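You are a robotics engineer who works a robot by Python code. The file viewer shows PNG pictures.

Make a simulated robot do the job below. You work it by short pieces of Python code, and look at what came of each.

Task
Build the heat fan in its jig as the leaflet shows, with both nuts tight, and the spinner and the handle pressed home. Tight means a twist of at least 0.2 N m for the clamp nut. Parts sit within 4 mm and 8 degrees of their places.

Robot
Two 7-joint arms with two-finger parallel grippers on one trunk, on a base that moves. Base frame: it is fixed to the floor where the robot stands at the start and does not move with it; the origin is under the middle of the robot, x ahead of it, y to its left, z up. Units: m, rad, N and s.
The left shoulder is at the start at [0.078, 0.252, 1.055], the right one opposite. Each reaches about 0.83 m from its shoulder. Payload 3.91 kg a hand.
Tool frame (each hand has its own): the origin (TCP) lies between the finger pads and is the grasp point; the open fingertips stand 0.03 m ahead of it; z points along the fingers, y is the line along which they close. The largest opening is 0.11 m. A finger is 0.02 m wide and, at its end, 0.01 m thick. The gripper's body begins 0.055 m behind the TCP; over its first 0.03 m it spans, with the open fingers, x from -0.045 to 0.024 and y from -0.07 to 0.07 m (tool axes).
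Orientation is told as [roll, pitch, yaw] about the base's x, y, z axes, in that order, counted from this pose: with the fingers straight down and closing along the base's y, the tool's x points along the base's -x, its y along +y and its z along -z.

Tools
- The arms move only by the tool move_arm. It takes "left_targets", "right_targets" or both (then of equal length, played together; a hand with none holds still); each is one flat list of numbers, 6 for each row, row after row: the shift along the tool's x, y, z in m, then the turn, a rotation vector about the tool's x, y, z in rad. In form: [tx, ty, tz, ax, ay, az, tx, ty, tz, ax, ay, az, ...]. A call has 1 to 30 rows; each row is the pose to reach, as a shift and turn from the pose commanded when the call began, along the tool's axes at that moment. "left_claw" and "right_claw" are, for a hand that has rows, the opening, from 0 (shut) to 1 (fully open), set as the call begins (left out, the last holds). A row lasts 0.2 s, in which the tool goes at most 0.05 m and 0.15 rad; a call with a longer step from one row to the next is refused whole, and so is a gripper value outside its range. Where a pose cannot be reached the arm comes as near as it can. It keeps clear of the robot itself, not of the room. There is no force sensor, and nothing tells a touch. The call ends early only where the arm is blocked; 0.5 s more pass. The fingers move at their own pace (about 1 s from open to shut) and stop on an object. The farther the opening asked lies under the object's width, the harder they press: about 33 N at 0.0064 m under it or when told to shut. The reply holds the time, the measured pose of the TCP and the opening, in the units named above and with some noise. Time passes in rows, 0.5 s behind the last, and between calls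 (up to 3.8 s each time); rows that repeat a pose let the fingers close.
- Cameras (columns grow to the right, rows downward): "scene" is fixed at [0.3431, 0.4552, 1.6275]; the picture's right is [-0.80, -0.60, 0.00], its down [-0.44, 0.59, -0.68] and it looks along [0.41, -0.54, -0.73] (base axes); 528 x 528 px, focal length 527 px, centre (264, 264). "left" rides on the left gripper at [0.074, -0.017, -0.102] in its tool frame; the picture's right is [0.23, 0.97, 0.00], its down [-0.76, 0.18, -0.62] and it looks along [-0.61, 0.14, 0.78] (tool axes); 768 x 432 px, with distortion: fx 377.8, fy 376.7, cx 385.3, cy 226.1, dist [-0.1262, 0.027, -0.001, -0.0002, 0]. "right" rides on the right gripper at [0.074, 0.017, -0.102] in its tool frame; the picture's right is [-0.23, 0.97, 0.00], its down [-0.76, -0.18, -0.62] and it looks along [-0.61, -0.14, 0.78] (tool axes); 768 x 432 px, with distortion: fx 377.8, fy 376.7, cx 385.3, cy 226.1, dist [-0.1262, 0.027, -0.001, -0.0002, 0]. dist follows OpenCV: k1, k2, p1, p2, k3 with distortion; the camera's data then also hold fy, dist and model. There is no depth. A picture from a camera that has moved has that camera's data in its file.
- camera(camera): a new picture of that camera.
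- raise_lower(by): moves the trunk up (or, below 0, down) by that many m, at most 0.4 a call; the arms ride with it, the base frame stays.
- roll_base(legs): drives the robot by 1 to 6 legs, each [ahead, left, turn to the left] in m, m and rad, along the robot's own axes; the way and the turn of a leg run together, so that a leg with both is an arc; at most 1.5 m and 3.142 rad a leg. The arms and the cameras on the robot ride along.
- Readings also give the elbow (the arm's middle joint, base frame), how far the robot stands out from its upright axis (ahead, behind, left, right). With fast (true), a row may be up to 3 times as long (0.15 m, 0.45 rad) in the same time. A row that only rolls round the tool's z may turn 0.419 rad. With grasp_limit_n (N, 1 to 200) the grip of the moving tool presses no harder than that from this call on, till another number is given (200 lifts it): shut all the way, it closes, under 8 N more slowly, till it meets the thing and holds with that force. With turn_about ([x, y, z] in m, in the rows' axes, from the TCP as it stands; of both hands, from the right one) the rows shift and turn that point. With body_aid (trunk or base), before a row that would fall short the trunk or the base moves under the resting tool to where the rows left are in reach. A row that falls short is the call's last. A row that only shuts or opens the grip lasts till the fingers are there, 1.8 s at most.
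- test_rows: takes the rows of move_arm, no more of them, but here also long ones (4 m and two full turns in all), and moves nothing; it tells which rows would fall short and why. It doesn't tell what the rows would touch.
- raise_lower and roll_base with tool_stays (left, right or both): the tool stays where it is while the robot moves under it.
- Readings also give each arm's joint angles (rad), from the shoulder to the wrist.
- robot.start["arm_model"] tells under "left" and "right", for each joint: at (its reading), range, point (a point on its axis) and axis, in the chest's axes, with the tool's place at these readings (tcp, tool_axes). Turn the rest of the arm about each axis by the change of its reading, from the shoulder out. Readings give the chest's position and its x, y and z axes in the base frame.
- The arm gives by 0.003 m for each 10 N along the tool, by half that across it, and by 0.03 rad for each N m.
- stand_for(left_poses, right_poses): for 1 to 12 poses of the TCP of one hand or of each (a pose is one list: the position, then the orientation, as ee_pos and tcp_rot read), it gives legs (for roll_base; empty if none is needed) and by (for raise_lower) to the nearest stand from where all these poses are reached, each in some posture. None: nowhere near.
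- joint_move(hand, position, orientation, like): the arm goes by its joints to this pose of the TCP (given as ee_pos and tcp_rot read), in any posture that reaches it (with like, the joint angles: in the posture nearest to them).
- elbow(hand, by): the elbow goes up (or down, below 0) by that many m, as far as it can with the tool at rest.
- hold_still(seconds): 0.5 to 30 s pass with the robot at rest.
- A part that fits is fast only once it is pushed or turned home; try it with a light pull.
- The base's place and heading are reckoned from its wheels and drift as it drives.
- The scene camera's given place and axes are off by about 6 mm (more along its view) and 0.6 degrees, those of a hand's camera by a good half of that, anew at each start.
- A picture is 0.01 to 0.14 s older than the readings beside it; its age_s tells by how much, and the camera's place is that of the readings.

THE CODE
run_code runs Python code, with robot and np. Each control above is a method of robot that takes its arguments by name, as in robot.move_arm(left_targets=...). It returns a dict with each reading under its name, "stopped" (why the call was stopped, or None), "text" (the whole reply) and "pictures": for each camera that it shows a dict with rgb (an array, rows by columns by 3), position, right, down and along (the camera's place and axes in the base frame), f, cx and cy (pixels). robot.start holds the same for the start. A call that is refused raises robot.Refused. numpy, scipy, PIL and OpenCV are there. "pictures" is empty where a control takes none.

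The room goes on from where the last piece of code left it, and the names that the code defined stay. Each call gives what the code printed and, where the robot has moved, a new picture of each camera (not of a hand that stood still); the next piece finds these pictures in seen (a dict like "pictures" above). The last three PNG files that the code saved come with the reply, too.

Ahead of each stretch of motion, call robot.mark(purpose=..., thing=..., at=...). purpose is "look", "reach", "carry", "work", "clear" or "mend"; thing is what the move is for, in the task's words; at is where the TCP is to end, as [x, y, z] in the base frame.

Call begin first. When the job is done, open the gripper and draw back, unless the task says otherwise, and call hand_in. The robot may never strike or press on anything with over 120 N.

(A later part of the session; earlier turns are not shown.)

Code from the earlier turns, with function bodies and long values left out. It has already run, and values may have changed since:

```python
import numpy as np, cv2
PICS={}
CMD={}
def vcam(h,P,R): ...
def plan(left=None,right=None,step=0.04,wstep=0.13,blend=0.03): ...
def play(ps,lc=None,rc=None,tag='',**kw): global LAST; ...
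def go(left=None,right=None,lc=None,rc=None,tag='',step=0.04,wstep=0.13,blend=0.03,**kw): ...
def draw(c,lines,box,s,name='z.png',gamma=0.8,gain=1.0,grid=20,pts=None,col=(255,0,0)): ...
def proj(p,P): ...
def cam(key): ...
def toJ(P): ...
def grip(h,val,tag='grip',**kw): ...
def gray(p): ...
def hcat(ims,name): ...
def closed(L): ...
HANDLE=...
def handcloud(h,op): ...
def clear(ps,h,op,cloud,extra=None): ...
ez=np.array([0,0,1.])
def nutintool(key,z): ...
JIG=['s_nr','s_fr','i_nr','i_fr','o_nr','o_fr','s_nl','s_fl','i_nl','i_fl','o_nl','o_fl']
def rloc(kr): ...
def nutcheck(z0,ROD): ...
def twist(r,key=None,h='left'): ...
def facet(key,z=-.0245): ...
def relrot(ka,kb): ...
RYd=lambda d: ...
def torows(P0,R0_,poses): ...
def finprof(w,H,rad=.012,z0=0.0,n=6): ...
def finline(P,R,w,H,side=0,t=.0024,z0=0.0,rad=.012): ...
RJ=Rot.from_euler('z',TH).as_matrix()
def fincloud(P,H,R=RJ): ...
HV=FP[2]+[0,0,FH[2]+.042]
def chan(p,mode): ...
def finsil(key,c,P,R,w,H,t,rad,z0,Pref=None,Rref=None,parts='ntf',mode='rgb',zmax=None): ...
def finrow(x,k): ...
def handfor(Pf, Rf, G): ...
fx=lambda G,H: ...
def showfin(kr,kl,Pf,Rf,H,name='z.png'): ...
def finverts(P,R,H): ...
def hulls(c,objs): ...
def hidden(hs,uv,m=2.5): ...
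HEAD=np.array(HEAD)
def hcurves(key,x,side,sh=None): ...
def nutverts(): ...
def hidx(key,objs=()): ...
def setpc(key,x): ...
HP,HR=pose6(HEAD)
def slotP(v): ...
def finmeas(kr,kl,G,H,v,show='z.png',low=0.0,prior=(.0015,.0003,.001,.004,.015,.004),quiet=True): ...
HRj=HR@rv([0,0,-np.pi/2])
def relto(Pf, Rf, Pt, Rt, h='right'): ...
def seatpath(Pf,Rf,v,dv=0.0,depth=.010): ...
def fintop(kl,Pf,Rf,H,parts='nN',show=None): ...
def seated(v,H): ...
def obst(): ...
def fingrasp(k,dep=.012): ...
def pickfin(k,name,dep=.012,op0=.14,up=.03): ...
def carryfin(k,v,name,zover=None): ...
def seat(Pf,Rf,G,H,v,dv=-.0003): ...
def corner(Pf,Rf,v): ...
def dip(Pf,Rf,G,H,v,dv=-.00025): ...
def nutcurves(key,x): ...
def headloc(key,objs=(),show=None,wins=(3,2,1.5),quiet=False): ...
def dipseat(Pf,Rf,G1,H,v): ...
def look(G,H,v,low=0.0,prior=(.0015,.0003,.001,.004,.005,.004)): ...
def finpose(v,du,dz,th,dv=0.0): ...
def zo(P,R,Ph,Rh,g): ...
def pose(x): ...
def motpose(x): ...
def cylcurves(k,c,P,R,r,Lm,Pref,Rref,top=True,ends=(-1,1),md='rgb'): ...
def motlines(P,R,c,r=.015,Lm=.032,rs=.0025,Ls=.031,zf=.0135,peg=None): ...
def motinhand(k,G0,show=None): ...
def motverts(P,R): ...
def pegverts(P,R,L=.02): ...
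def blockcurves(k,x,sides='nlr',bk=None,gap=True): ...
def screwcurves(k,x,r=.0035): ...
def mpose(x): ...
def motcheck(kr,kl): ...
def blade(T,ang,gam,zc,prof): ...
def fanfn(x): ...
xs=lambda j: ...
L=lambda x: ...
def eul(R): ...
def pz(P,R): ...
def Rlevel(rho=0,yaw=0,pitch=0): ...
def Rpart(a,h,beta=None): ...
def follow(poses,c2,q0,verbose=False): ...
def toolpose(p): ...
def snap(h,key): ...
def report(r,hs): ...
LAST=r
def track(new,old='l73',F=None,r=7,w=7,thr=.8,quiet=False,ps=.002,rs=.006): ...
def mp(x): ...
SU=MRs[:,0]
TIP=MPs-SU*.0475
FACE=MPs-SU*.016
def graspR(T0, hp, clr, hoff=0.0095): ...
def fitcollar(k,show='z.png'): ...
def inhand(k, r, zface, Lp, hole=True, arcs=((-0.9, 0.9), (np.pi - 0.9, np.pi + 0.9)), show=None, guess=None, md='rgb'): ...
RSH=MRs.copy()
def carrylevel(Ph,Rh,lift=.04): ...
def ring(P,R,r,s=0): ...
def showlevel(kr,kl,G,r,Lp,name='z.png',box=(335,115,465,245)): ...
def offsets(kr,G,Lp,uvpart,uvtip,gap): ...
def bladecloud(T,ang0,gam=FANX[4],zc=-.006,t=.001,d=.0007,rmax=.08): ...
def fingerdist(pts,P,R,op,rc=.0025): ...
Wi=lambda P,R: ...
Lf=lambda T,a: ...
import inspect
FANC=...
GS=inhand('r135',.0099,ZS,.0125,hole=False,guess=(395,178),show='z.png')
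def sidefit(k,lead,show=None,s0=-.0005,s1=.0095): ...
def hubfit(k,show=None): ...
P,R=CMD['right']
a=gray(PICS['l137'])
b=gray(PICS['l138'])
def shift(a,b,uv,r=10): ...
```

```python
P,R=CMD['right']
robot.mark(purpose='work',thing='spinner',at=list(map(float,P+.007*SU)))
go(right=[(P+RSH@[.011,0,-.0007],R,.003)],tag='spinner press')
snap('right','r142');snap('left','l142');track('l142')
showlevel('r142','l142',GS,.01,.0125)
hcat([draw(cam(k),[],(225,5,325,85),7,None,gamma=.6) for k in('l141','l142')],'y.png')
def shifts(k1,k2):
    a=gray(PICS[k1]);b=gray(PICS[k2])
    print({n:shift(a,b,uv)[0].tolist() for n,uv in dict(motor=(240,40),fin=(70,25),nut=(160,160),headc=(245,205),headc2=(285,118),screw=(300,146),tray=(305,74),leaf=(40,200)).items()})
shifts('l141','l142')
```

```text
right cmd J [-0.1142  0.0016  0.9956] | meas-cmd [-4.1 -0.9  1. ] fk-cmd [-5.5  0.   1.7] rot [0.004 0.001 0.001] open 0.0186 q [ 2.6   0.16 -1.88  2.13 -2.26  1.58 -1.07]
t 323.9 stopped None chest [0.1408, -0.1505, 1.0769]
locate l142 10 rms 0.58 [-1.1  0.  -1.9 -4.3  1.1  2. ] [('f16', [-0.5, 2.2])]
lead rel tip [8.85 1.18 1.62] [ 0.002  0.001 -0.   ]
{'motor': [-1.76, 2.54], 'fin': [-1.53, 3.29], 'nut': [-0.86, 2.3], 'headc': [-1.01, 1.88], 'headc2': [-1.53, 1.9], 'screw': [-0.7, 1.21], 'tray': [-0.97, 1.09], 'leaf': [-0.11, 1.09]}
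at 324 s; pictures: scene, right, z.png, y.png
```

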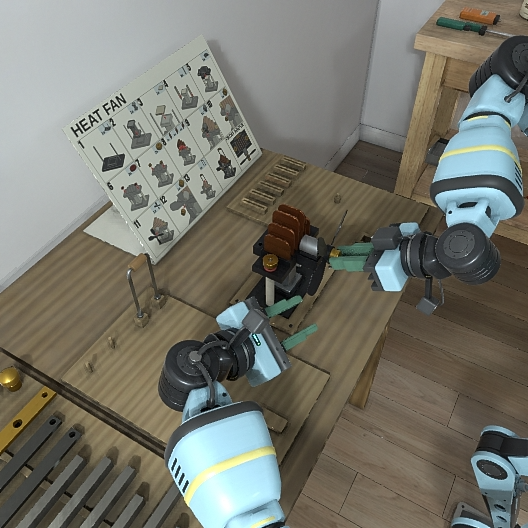

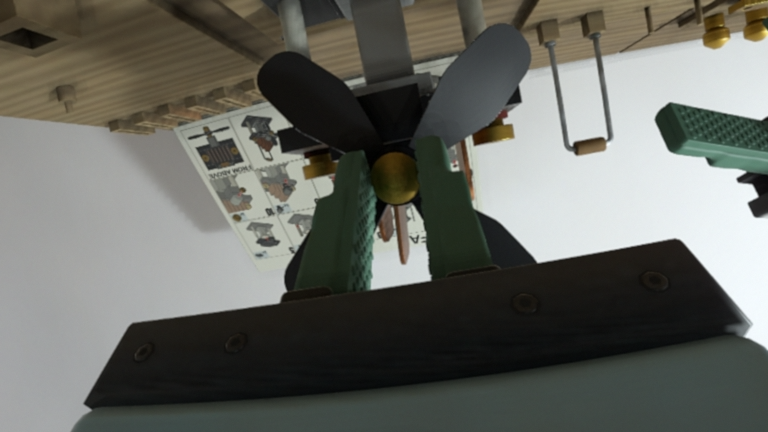

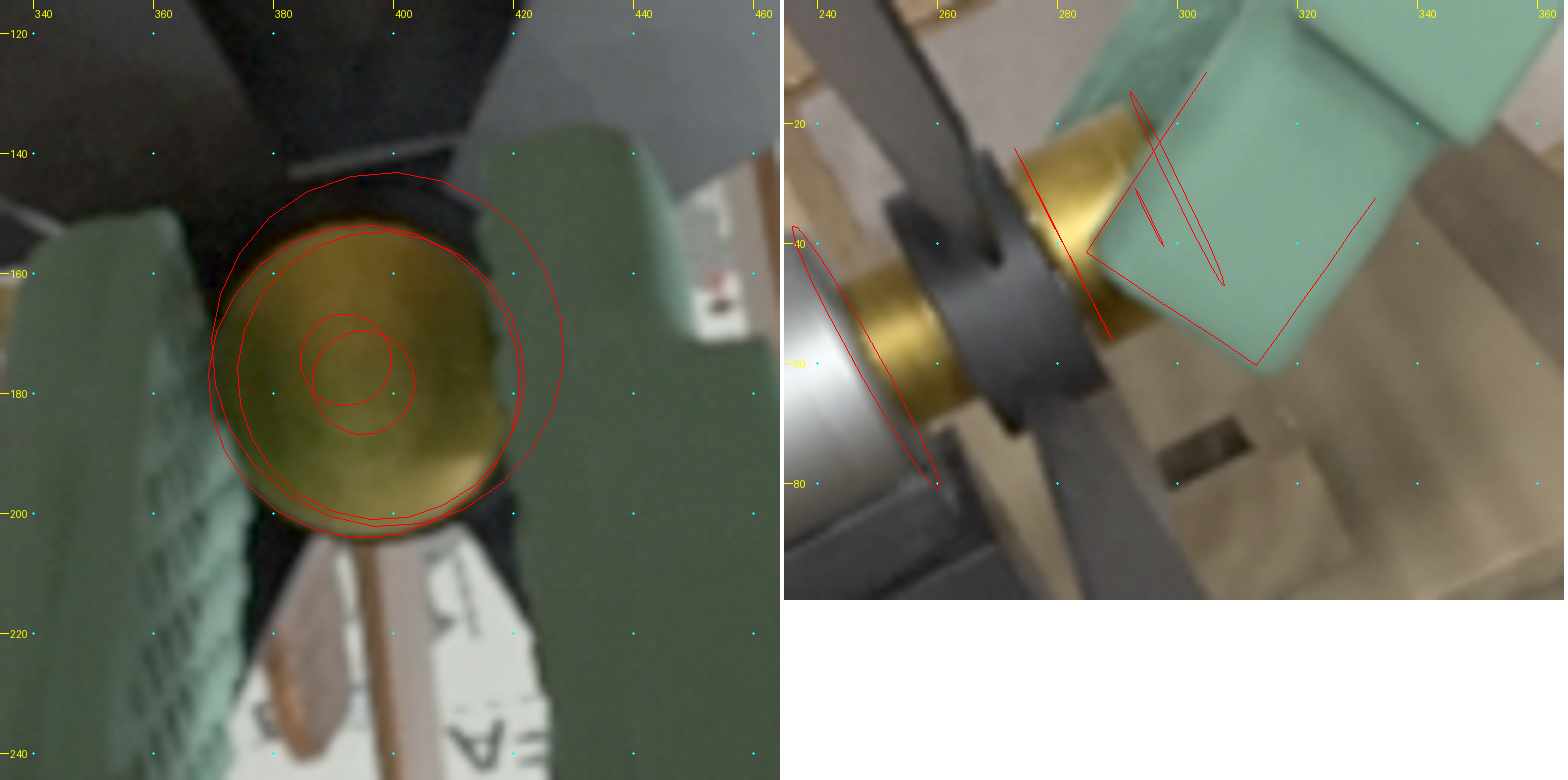

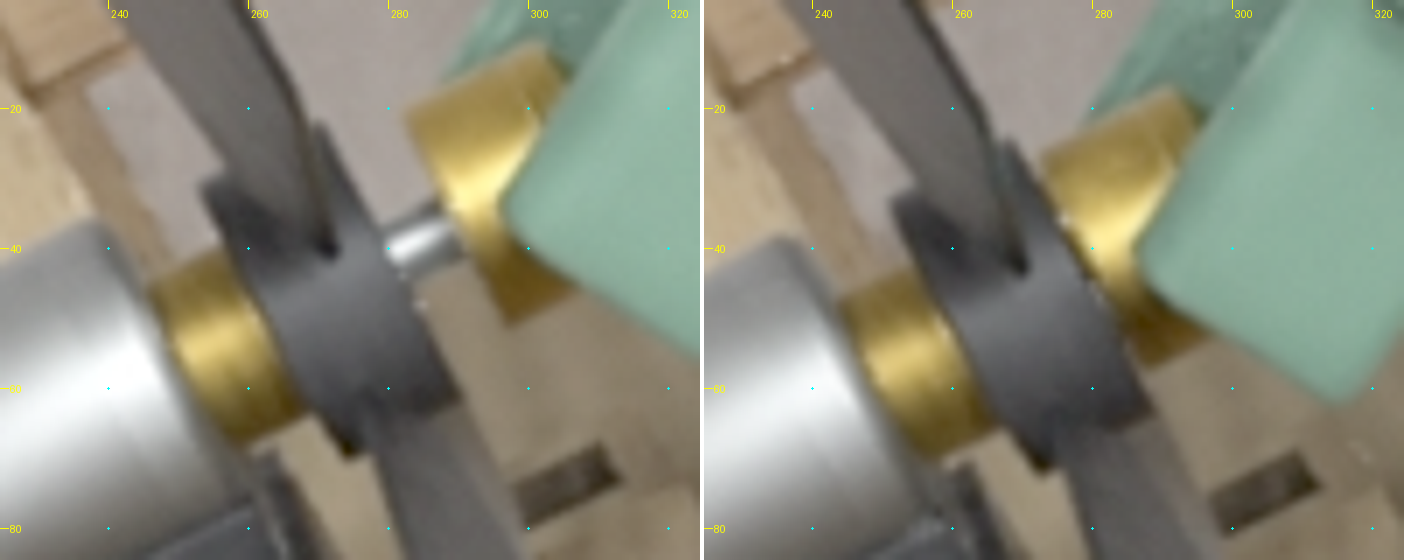

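```python
P,R=CMD['right']
go(right=[(P+RSH@[.004,-.0003,-.0008],R,.002)],tag='spinner press2')
snap('right','r143');snap('left','l143');track('l143')
showlevel('r143','l143',GS,.01,.0125)
hcat([draw(cam(k),[],(245,15,305,75),12,None,gamma=.6) for k in('l142','l143')],'y.png')
shifts('l142','l143')
```

```text
right cmd J [-0.1102  0.0013  0.9948] | meas-cmd [-6.2 -0.4  3.4] fk-cmd [-7.1 -0.1  3.8] rot [ 0.003 -0.002  0.   ] open 0.0186 q [ 2.6   0.17 -1.88  2.13 -2.26  1.57 -1.08]
t 325.0 stopped None chest [0.1405, -0.15, 1.0774]
locate l143 10 rms 1.06 [-1.9 -0.7 -4.3 -8.1 -5.1  1.7] [('f1', [0.5, -1.1]), ('f4', [1.9, 0.2]), ('f16', [-0.3, 3.9])]
lead rel tip [10.62  0.12  3.28] [ 0.002 -0.002 -0.   ]
{'motor': [-3.77, 0.26], 'fin': [-4.16, 1.87], 'nut': [-2.96, 1.15], 'headc': [-2.93, 0.46], 'headc2': [-3.5, 0.26], 'screw': [-2.17, 0.93], 'tray': [0.05, 0.28], 'leaf': [-0.31, 0.43]}
at 325 s; pictures: scene, z.png, y.png
```

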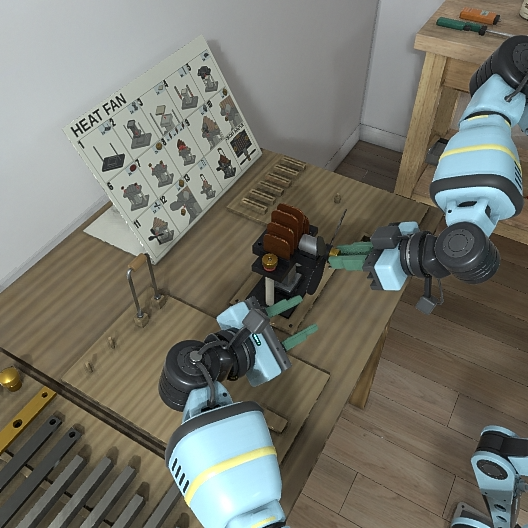

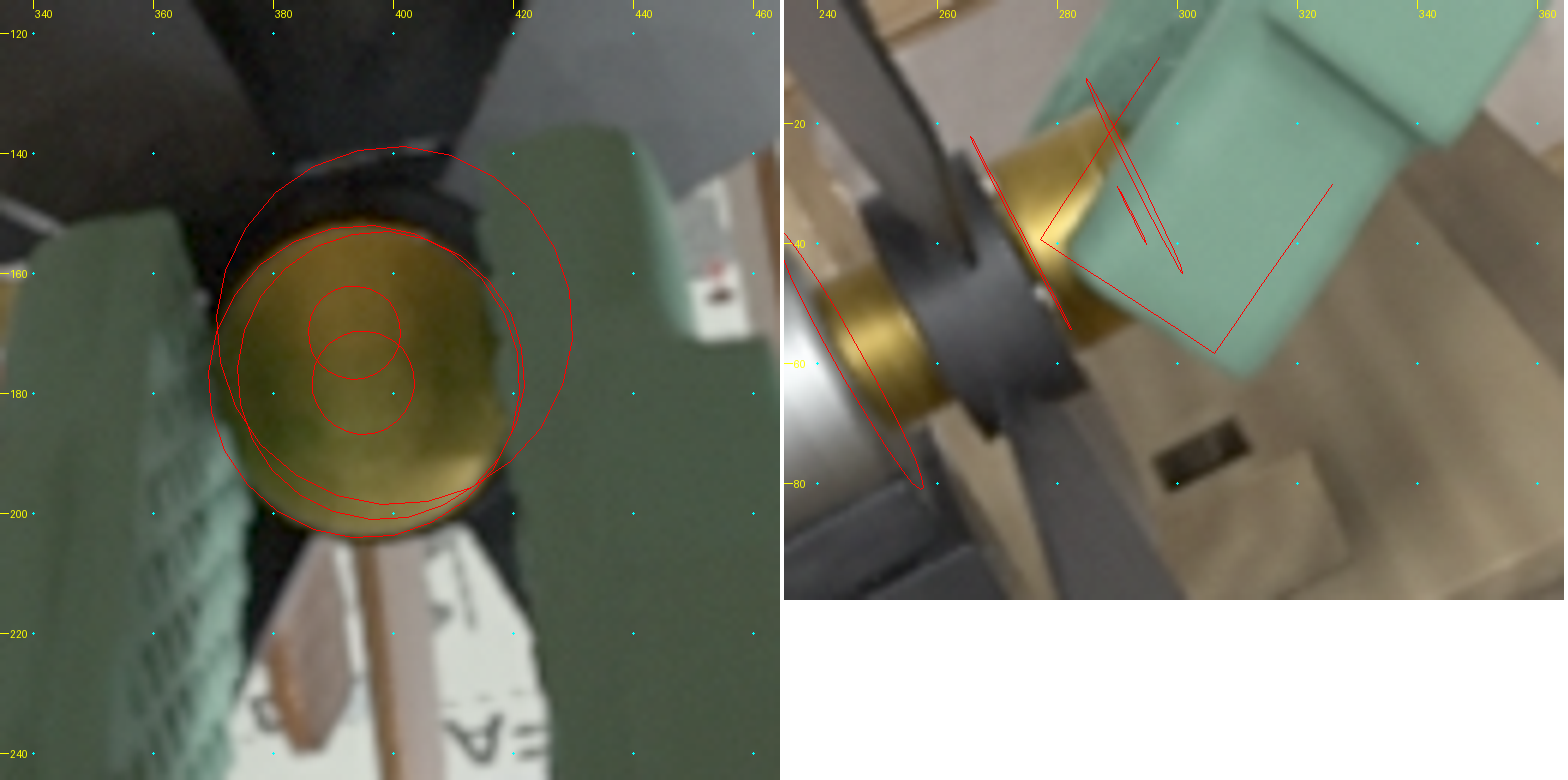

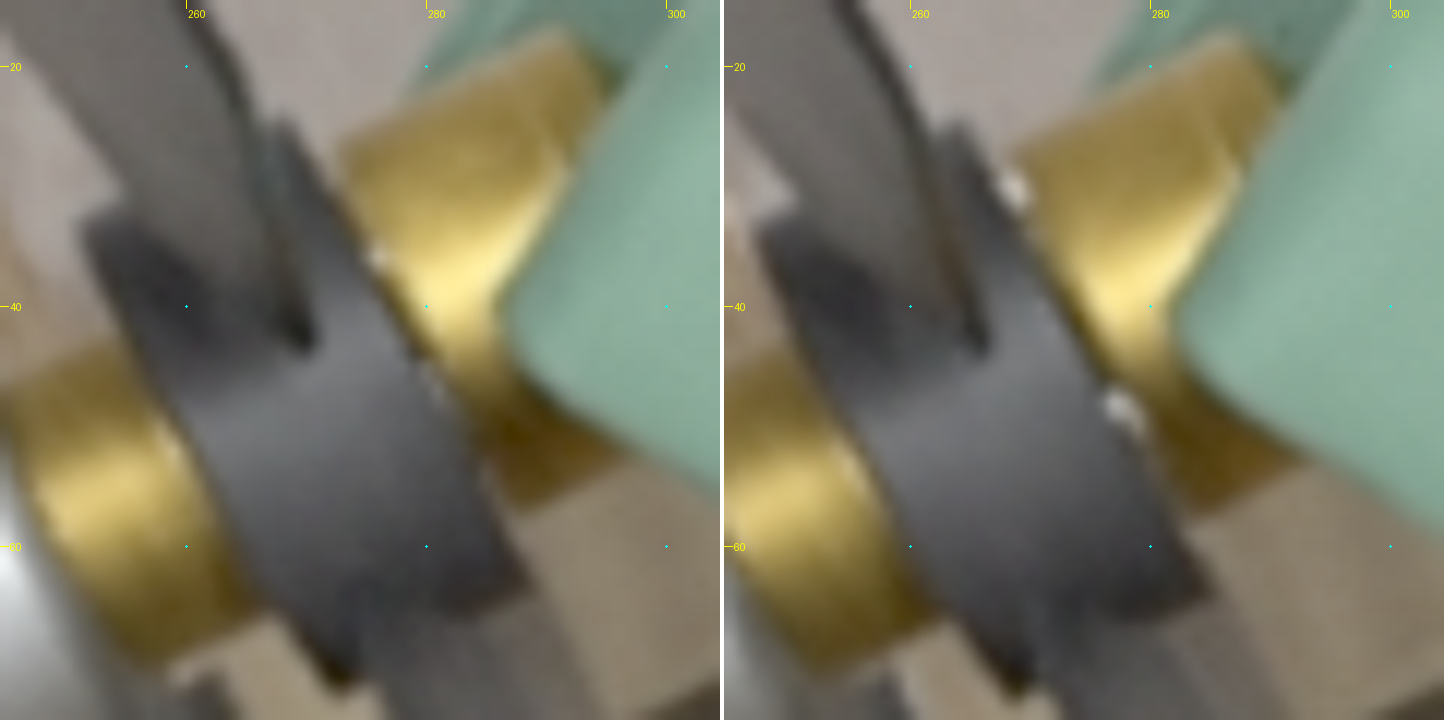

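```python
P,R=CMD['right']
robot.mark(purpose='work',thing='spinner',at=list(map(float,P-.0125*SU)))
go(right=[(P+RSH@[-.0125,.0003,.0009],R,.003)],tag='spinner pull')
snap('right','r144');snap('left','l144');track('l144')
showlevel('r144','l144',GS,.01,.0125)
hcat([draw(cam(k),[],(245,15,305,75),12,None,gamma=.6) for k in('l142','l144')],'y.png')
shifts('l141','l144')
```

```text
right cmd J [-0.1227  0.0017  0.9957] | meas-cmd [ 2.1 -0.2  0.5] fk-cmd [ 0.7 -1.1 -1. ] rot [ 0.005 -0.002 -0.001] open 0.0186 q [ 2.62  0.16 -1.89  2.14 -2.24  1.58 -1.05]
t 326.5 stopped None chest [0.1422, -0.15, 1.0741]
locate l144 11 rms 0.39 [-1.2  0.3 -0.6 -4.5 -0.4  0.3] [('f4', [1.1, -0.2])]
lead rel tip [6.48 0.17 0.16] [ 0.004 -0.002 -0.002]
{'motor': [0.36, 0.59], 'fin': [-0.21, 0.93], 'nut': [-0.33, 0.53], 'headc': [-0.11, 0.03], 'headc2': [-0.68, 0.48], 'screw': [0.16, 0.22], 'tray': [0.1, 0.28], 'leaf': [-0.03, 0.28]}
at 327 s; pictures: scene, right, z.png, y.png
```

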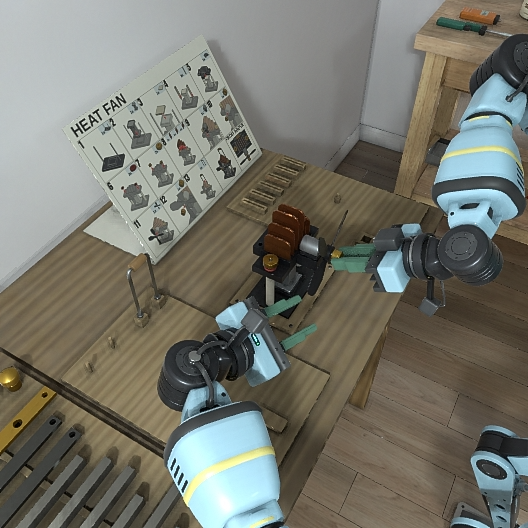

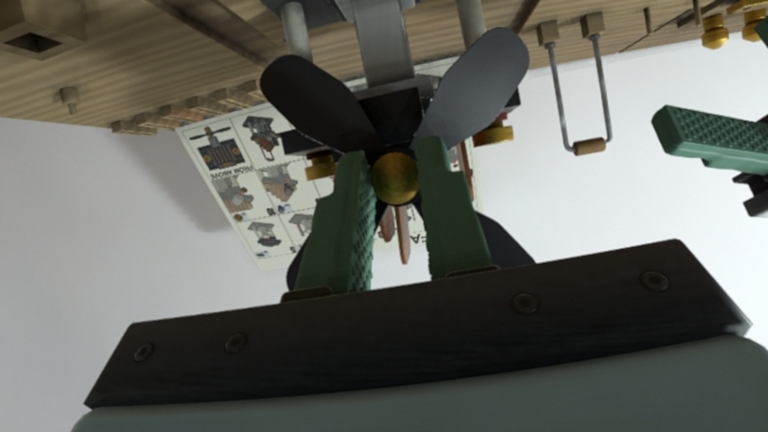

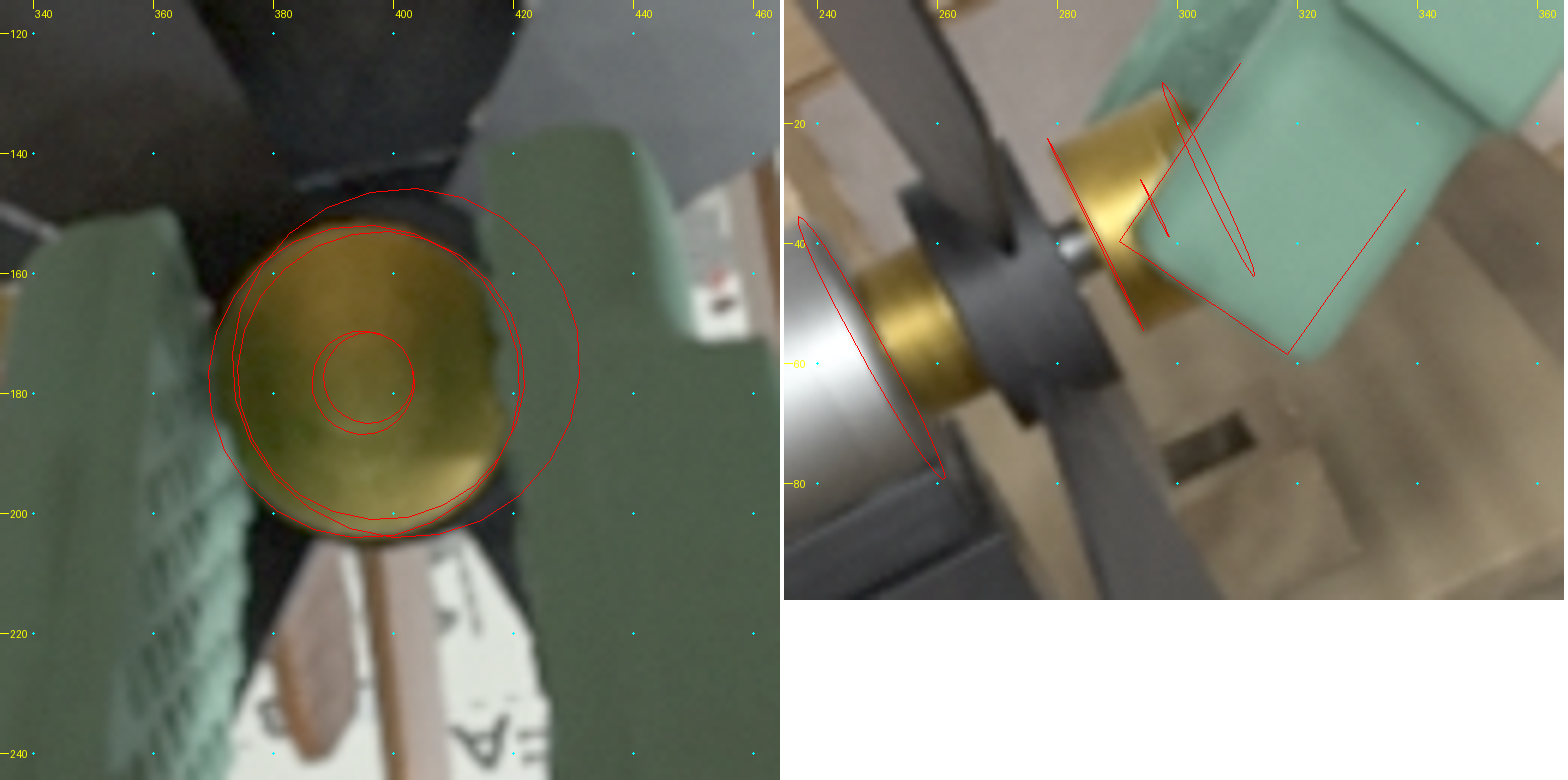

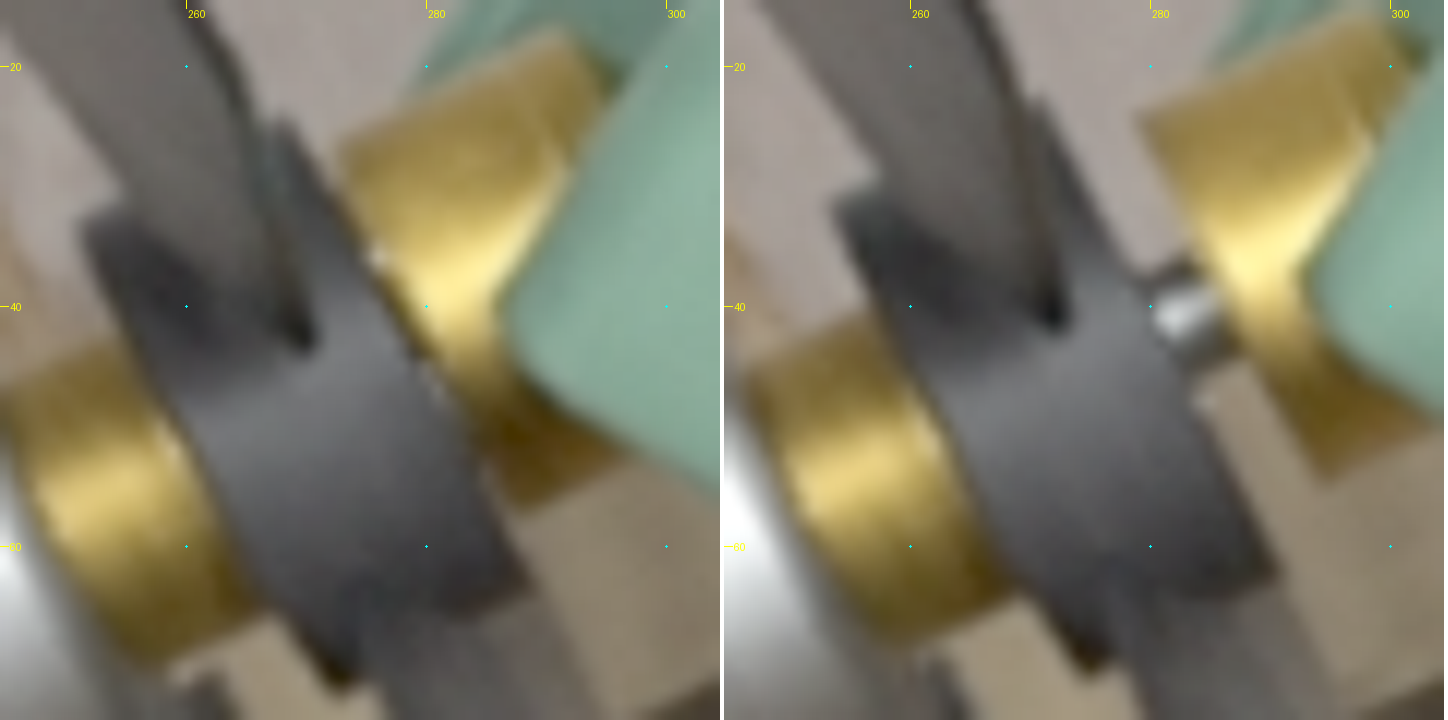

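```python
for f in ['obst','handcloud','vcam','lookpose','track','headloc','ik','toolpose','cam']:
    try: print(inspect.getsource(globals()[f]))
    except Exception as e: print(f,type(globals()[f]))
print(HEAD, toJ(HP), RJ.T@HR, RJ.T@HRj)
print(toJ(CMD['left'][0]), (RJ.T@CMD['left'][1]).round(3))
print(LAST['left_joint angles'])
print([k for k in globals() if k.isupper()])
```

```text
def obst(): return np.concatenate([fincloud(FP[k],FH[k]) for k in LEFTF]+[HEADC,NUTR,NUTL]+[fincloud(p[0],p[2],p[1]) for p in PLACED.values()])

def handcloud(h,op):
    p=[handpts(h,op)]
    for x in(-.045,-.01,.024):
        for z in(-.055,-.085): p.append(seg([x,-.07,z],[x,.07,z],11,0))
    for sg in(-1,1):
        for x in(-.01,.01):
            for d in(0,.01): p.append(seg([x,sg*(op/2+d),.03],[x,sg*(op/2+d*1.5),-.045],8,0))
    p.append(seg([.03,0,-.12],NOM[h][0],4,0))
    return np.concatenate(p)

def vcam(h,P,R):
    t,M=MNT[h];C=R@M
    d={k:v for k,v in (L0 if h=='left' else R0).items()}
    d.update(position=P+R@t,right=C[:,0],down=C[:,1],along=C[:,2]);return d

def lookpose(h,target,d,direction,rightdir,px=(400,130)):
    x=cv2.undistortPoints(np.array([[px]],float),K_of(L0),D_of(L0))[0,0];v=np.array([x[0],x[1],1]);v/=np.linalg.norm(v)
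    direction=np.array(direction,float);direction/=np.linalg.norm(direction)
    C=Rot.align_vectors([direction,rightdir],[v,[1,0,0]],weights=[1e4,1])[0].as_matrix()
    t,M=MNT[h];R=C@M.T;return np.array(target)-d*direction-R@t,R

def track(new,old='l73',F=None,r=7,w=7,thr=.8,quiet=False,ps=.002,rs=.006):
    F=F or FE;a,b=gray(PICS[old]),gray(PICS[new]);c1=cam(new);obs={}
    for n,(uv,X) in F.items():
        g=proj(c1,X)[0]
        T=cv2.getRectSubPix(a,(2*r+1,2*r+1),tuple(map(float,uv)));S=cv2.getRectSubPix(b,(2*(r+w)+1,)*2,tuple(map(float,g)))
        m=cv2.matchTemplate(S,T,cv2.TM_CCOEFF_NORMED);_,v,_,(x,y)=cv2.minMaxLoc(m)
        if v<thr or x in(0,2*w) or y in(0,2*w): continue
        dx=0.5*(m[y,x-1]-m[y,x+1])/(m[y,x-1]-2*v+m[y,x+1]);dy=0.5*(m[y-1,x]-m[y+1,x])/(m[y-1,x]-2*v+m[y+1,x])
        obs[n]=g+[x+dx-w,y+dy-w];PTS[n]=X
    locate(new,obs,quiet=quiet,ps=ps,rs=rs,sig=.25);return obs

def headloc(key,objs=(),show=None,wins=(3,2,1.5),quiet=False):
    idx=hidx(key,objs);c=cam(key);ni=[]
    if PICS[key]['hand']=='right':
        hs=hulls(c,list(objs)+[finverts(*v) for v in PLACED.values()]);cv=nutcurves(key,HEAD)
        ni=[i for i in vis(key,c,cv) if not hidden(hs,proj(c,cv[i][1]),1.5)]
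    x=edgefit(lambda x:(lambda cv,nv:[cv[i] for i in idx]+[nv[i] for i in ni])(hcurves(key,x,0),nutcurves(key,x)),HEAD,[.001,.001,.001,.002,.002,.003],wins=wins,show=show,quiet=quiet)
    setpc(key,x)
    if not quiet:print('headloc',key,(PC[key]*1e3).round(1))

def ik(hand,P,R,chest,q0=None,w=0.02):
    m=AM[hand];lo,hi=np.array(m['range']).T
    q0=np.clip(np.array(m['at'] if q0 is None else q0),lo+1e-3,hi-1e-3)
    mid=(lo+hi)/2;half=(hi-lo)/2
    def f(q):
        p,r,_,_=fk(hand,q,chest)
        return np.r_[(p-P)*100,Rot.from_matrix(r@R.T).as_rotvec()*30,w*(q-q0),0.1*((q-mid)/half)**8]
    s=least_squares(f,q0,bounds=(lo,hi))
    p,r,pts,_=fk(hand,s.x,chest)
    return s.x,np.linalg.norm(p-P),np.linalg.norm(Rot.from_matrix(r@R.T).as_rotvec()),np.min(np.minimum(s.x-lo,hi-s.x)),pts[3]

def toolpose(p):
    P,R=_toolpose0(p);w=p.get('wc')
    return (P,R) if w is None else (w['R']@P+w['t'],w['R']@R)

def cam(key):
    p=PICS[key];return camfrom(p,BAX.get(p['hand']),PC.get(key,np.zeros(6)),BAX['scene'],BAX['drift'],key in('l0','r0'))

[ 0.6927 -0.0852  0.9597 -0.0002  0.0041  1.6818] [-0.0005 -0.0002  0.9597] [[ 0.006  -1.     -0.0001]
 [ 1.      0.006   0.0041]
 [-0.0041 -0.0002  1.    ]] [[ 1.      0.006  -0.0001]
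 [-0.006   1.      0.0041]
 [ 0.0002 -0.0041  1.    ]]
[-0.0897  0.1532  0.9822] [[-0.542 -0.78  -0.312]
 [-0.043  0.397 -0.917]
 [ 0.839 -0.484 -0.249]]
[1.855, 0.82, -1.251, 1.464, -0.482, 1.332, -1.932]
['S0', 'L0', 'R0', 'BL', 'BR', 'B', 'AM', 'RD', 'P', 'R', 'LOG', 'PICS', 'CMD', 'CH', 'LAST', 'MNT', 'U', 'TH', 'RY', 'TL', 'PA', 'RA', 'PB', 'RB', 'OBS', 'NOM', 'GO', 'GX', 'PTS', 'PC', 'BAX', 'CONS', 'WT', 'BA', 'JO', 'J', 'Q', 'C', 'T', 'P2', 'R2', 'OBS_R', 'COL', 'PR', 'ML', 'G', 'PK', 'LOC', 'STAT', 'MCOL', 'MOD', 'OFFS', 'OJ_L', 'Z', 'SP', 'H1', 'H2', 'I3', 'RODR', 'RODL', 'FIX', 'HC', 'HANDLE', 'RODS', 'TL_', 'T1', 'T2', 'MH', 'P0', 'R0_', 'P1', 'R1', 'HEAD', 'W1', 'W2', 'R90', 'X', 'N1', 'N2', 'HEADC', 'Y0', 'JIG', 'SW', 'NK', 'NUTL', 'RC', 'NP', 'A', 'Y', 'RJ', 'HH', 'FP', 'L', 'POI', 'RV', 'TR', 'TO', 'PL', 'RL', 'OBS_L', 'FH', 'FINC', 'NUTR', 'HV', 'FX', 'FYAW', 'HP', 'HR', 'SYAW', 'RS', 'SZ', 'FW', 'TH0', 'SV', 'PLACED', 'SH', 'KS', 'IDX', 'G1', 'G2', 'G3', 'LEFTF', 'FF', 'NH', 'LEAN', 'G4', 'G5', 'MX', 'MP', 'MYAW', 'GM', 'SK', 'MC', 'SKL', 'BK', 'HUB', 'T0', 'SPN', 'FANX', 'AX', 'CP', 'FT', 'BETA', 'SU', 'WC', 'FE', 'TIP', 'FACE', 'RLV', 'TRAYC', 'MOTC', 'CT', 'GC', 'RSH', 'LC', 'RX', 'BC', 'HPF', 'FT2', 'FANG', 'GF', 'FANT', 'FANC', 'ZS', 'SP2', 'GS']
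at 327 s; pictures: none, as the robot has not moved
```

```python
for n in ['HEADC','NUTL','NUTR','HANDLE','MOTC']:
    q=np.array([toJ(p) for p in globals()[n]]);print(n,q.min(0).round(4),q.max(0).round(4),len(q))
print(HV if len(str(HV))<1500 else 'long')
print(JIG if len(str(JIG))<1500 else 'long')
hcat([draw(cam('l144'),[],(0,0,400,260),3,None,gamma=.6)],'z.png')
```

```text
HEADC [-0.066  -0.07    0.8768] [0.048  0.07   0.9768] 4135
NUTL [-0.0129  0.0432  0.978 ] [0.0129 0.069  0.978 ] 24
NUTR [-0.0131 -0.0688  0.97  ] [ 0.0128 -0.0429  0.978 ] 48
HANDLE [0.1757 0.159  0.86  ] [0.1761 0.2068 1.    ] 38
MOTC [-0.0949 -0.014   0.9717] [-0.0318  0.0143  0.9997] 42
[ 0.8784 -0.2906  0.9523]
['s_nr', 's_fr', 'i_nr', 'i_fr', 'o_nr', 'o_fr', 's_nl', 's_fl', 'i_nl', 'i_fl', 'o_nl', 'o_fl']
at 327 s; pictures: z.png
```

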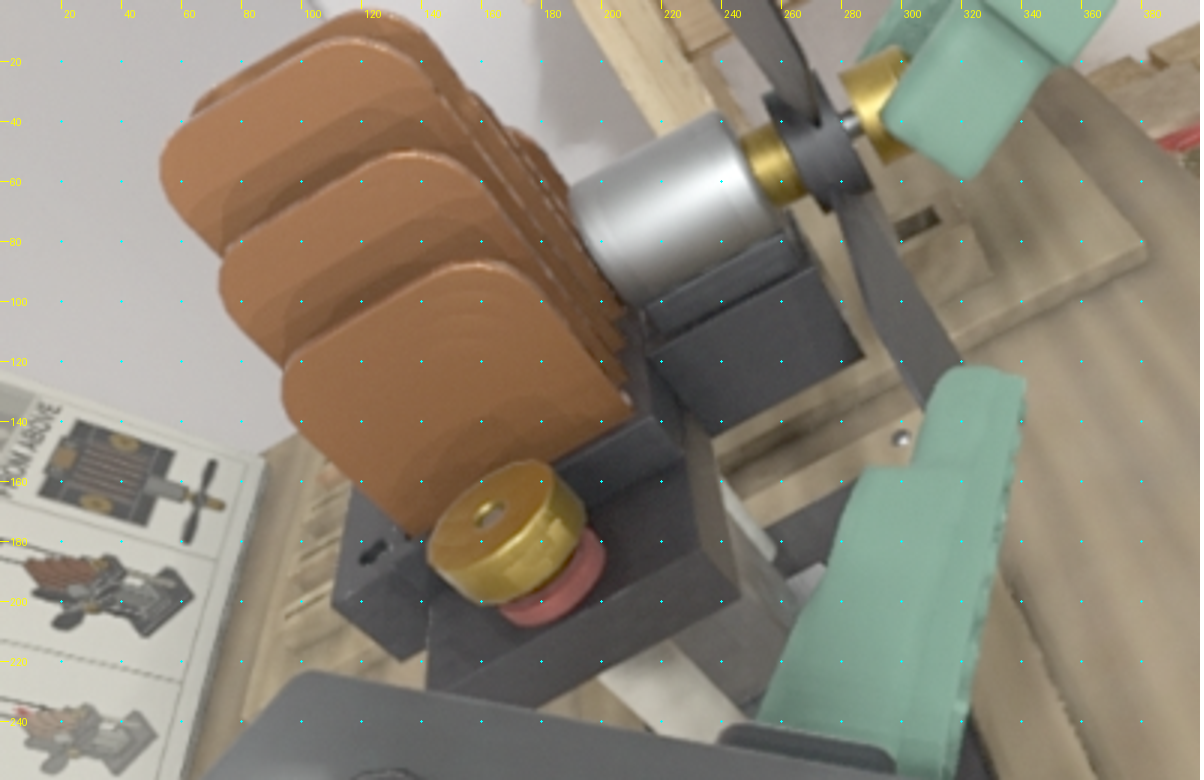

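```python
def Rwing(t):
    z=-np.cos(t)*HRj[:,1]-np.sin(t)*ez;x=-np.sin(t)*HRj[:,1]+np.cos(t)*ez;x-=z*(x@z);x/=np.linalg.norm(x);z/=np.linalg.norm(z);return np.c_[x,np.cross(z,x),z]
W_=lambda p:HP+HRj@np.array(p)
wing=[closed(np.array([W_([a,b,z]) for a,b in((-.029,.04),(-.029,.07),(.029,.07),(.029,.04))])) for z in(0,-.012)]
hcat([draw(cam('l144'),wing,(100,100,300,260),4,None,gamma=.5)],'z.png')
RHC=np.concatenate([CMD['right'][0]+handcloud('right',.02)@CMD['right'][1].T])
for t in(.2,.3,.45):
    Rw=Rwing(t);Pw=W_([0,.056,-.005])-.018*Rw[:,2]
    wp=[(Pw-.045*Rw[:,2],Rw,.035,.02),(Pw,Rw,.018)]
    ps=plan(left=wp)
    print(t,toJ(Pw),len(ps['left']),clear(ps,'left',.08,np.r_[obst(),FANC]),clear(ps,'left',.08,HANDLE),min((P+handcloud('left',.08)@R.T)[:,2].min() for P,R in ps['left']).round(3))
    print(robot.test_rows(left_targets=torows(*CMD['left'],ps['left']))['text'])
    c=vcam('left',Pw,Rw);print(toJ(c['position']),proj(c,np.array([TIP,FACE])))
```

```text
0.2 [-0.      0.0735  0.958 ] 9 [30, 37, 29, 25, 22, 16, 10, 11, 7] [152, 141, 130, 121, 114, 107, 105, 105, 105] 0.924
every row is in reach
[0.0181 0.1598 1.0451] [[607.3915  89.4152]
 [548.3354  70.1956]]
0.3 [-0.      0.073   0.9598] 9 [30, 37, 29, 24, 20, 16, 11, 10, 7] [152, 141, 131, 122, 114, 107, 105, 105, 105] 0.925
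every row is in reach
[0.018  0.1502 1.0551] [[617.2646  83.0108]
 [556.7144  62.7003]]
0.45 [-0.      0.072   0.9623] 9 [30, 36, 28, 23, 19, 14, 11, 11, 6] [153, 142, 132, 123, 115, 108, 105, 105, 105] 0.927
every row is in reach
[0.0179 0.1341 1.0681] [[633.1907  75.1399]
 [570.2046  53.0778]]
at 327 s; pictures: scene, z.png
```

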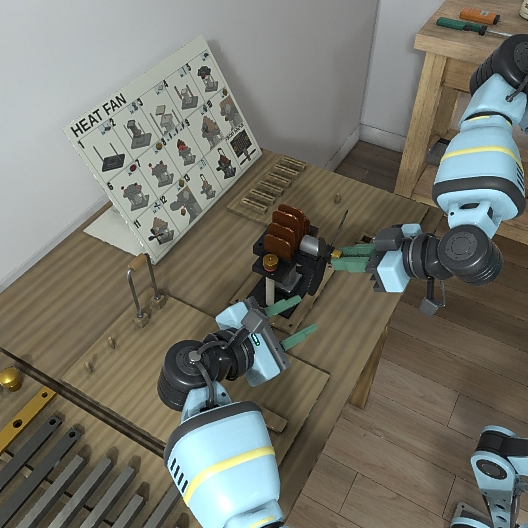

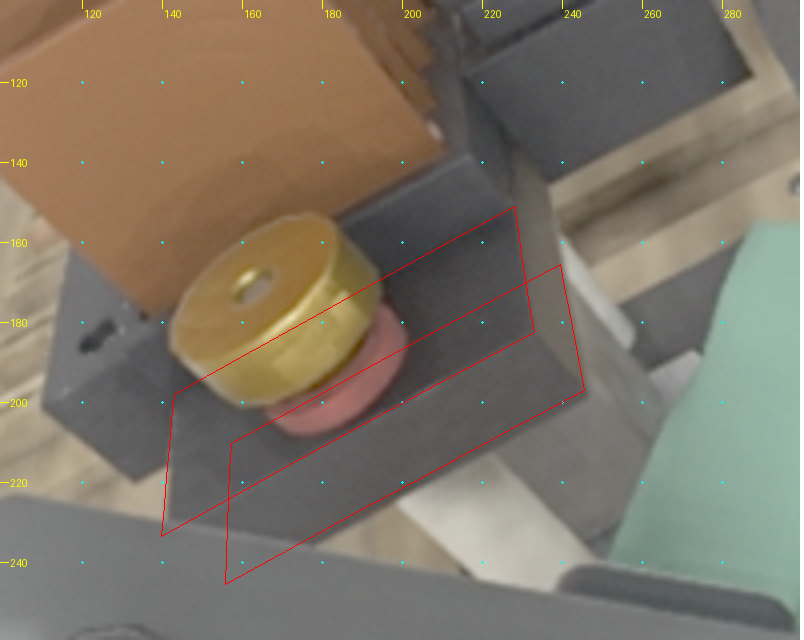

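```python
Rw=Rwing(.25);Pw=W_([0,.056,-.0055])-.018*Rw[:,2]
robot.mark(purpose='reach',thing='head',at=list(map(float,Pw)))
go(left=[(Pw-.045*Rw[:,2],Rw,.035,.02),(Pw,Rw,.018)],lc=.72,tag='to wing')
snap('left','l145');snap('right','r145')
c=cam('l145')
hcat([draw(c,wing+[ring(TIP,RSH,.003),ring(FACE,RSH,.014)],(230,0,700,260),3,None,gamma=.6)],'z.png')
print('wing centre in tool',c['R'].T@(W_([0,.056,-.0055])-c['P'])*1e3)
```

```text
left cmd J [-0.      0.0733  0.9584] | meas-cmd [ 1.5  0.4 -0.5] fk-cmd [ 1.   1.4 -1.3] rot [-0.001 -0.005  0.   ] open 0.0784 q [ 1.92  0.63 -1.4   1.31 -0.48  0.94 -1.39]
t 328.8 stopped None chest [0.1435, -0.1488, 1.0741]
wing centre in tool [ 0.369   0.8923 18.8371]
at 329 s; pictures: scene, left, z.png
```

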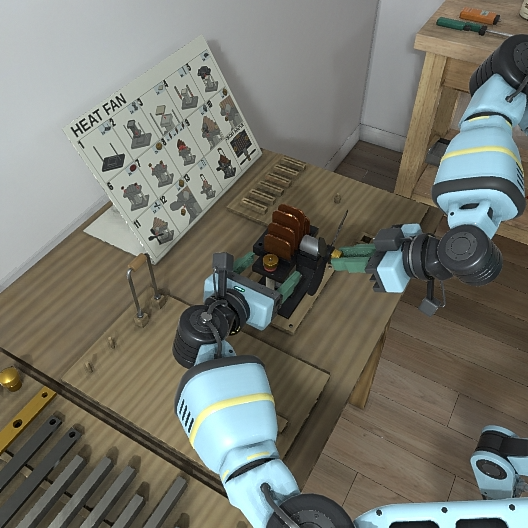

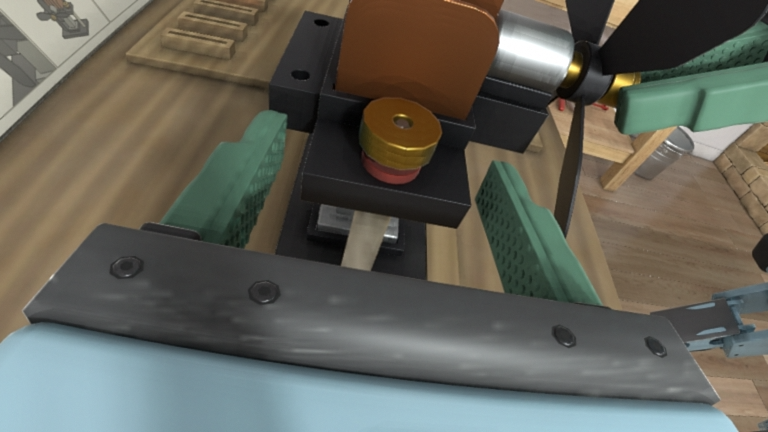

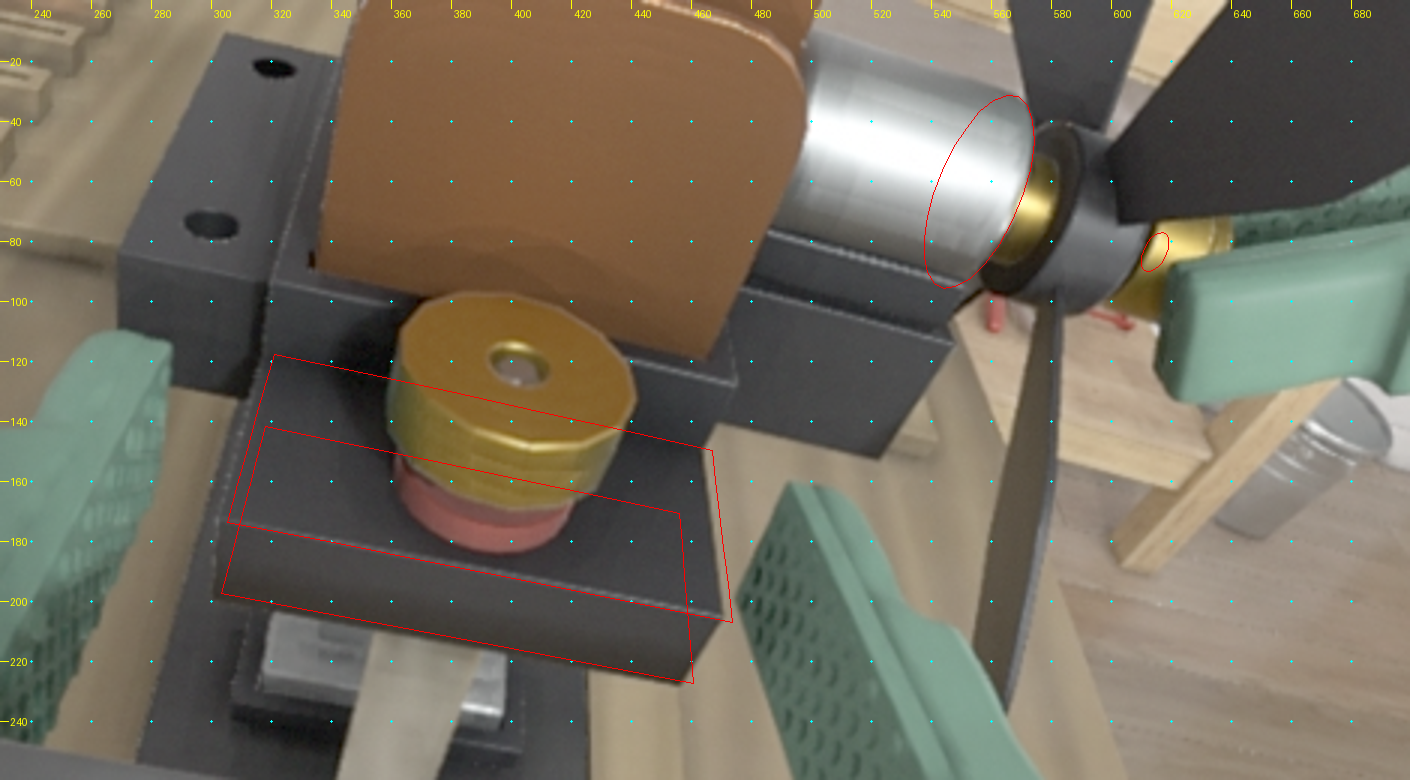

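```python
robot.mark(purpose='work',thing='spinner',at=list(map(float,CMD['right'][0]+.004*SU)))
grip('left',0,tag='hold head')
snap('left','l146');snap('right','r146')
PR0,RR0=CMD['right'];PL0,RL0=CMD['left']
PRn=PR0+SU*.0027   # neutral: just at the stop
def presscmd(F): return (PRn+SU*.000262*F-ez*.000065*F,RR0),(PL0-SU*.00017*F,RL0)
ps={'right':[(PRn,RR0)]+[presscmd(F)[0] for F in(8,16,23,30)],'left':[(PL0,RL0)]+[presscmd(F)[1] for F in(8,16,23,30)]}
play(ps,tag='braced press')
snap('left','l147');snap('right','r147')
hcat([draw(cam(k),[],(540,30,660,130),6,None,gamma=.6) for k in('l146','l147')],'z.png')
def shifts2(k1,k2):
    a=gray(PICS[k1]);b=gray(PICS[k2])
    print({n:shift(a,b,uv)[0].tolist() for n,uv in dict(hub=(580,48),nut=(402,121),hole=(300,75),motor=(545,112),tray=(130,58),leaf=(70,25),leg=(612,185),basec=(400,240)).items()})
shifts2('l145','l146');shifts2('l146','l147')
```

```text
left cmd J [-0.      0.0733  0.9584] | meas-cmd [ 1.6  0.2 -0.6] fk-cmd [ 1.2  1.4 -0.9] rot [-0.003 -0.004  0.001] open 0.0579 q [ 1.92  0.63 -1.4   1.31 -0.48  0.93 -1.39]
t 329.8 stopped None chest [0.1434, -0.1488, 1.0741]
right cmd J [-0.1122  0.0016  0.9938] | meas-cmd [-6.9 -1.3  1.8] fk-cmd [-7.2 -0.2  1.9] rot [ 0.005 -0.002  0.001] open 0.0186 q [ 2.62  0.16 -1.89  2.14 -2.25  1.57 -1.06]
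left cmd J [-0.0051  0.0733  0.9584] | meas-cmd [ 5.6 -0.3 -1.1] fk-cmd [ 4.4  1.2 -0.2] rot [-0.001 -0.004  0.011] open 0.0579 q [ 1.92  0.64 -1.4   1.33 -0.48  0.92 -1.38]
t 331.1 stopped None chest [0.1424, -0.15, 1.0747]
{'hub': [0.02, 0.9], 'nut': [0.37, 0.36], 'hole': [0.29, 0.74], 'motor': [0.13, 0.74], 'tray': [0.33, 0.17], 'leaf': [0.16, 0.1], 'leg': [-0.16, 0.75], 'basec': [0.43, 0.63]}
{'hub': [-1.42, -0.99], 'nut': [-0.19, 0.0], 'hole': [0.03, -0.04], 'motor': [0.22, -0.94], 'tray': [2.48, -1.06], 'leaf': [3.23, -1.23], 'leg': [2.97, 2.26], 'basec': [-0.12, 0.04]}
at 331 s; pictures: scene, right, left, z.png
```

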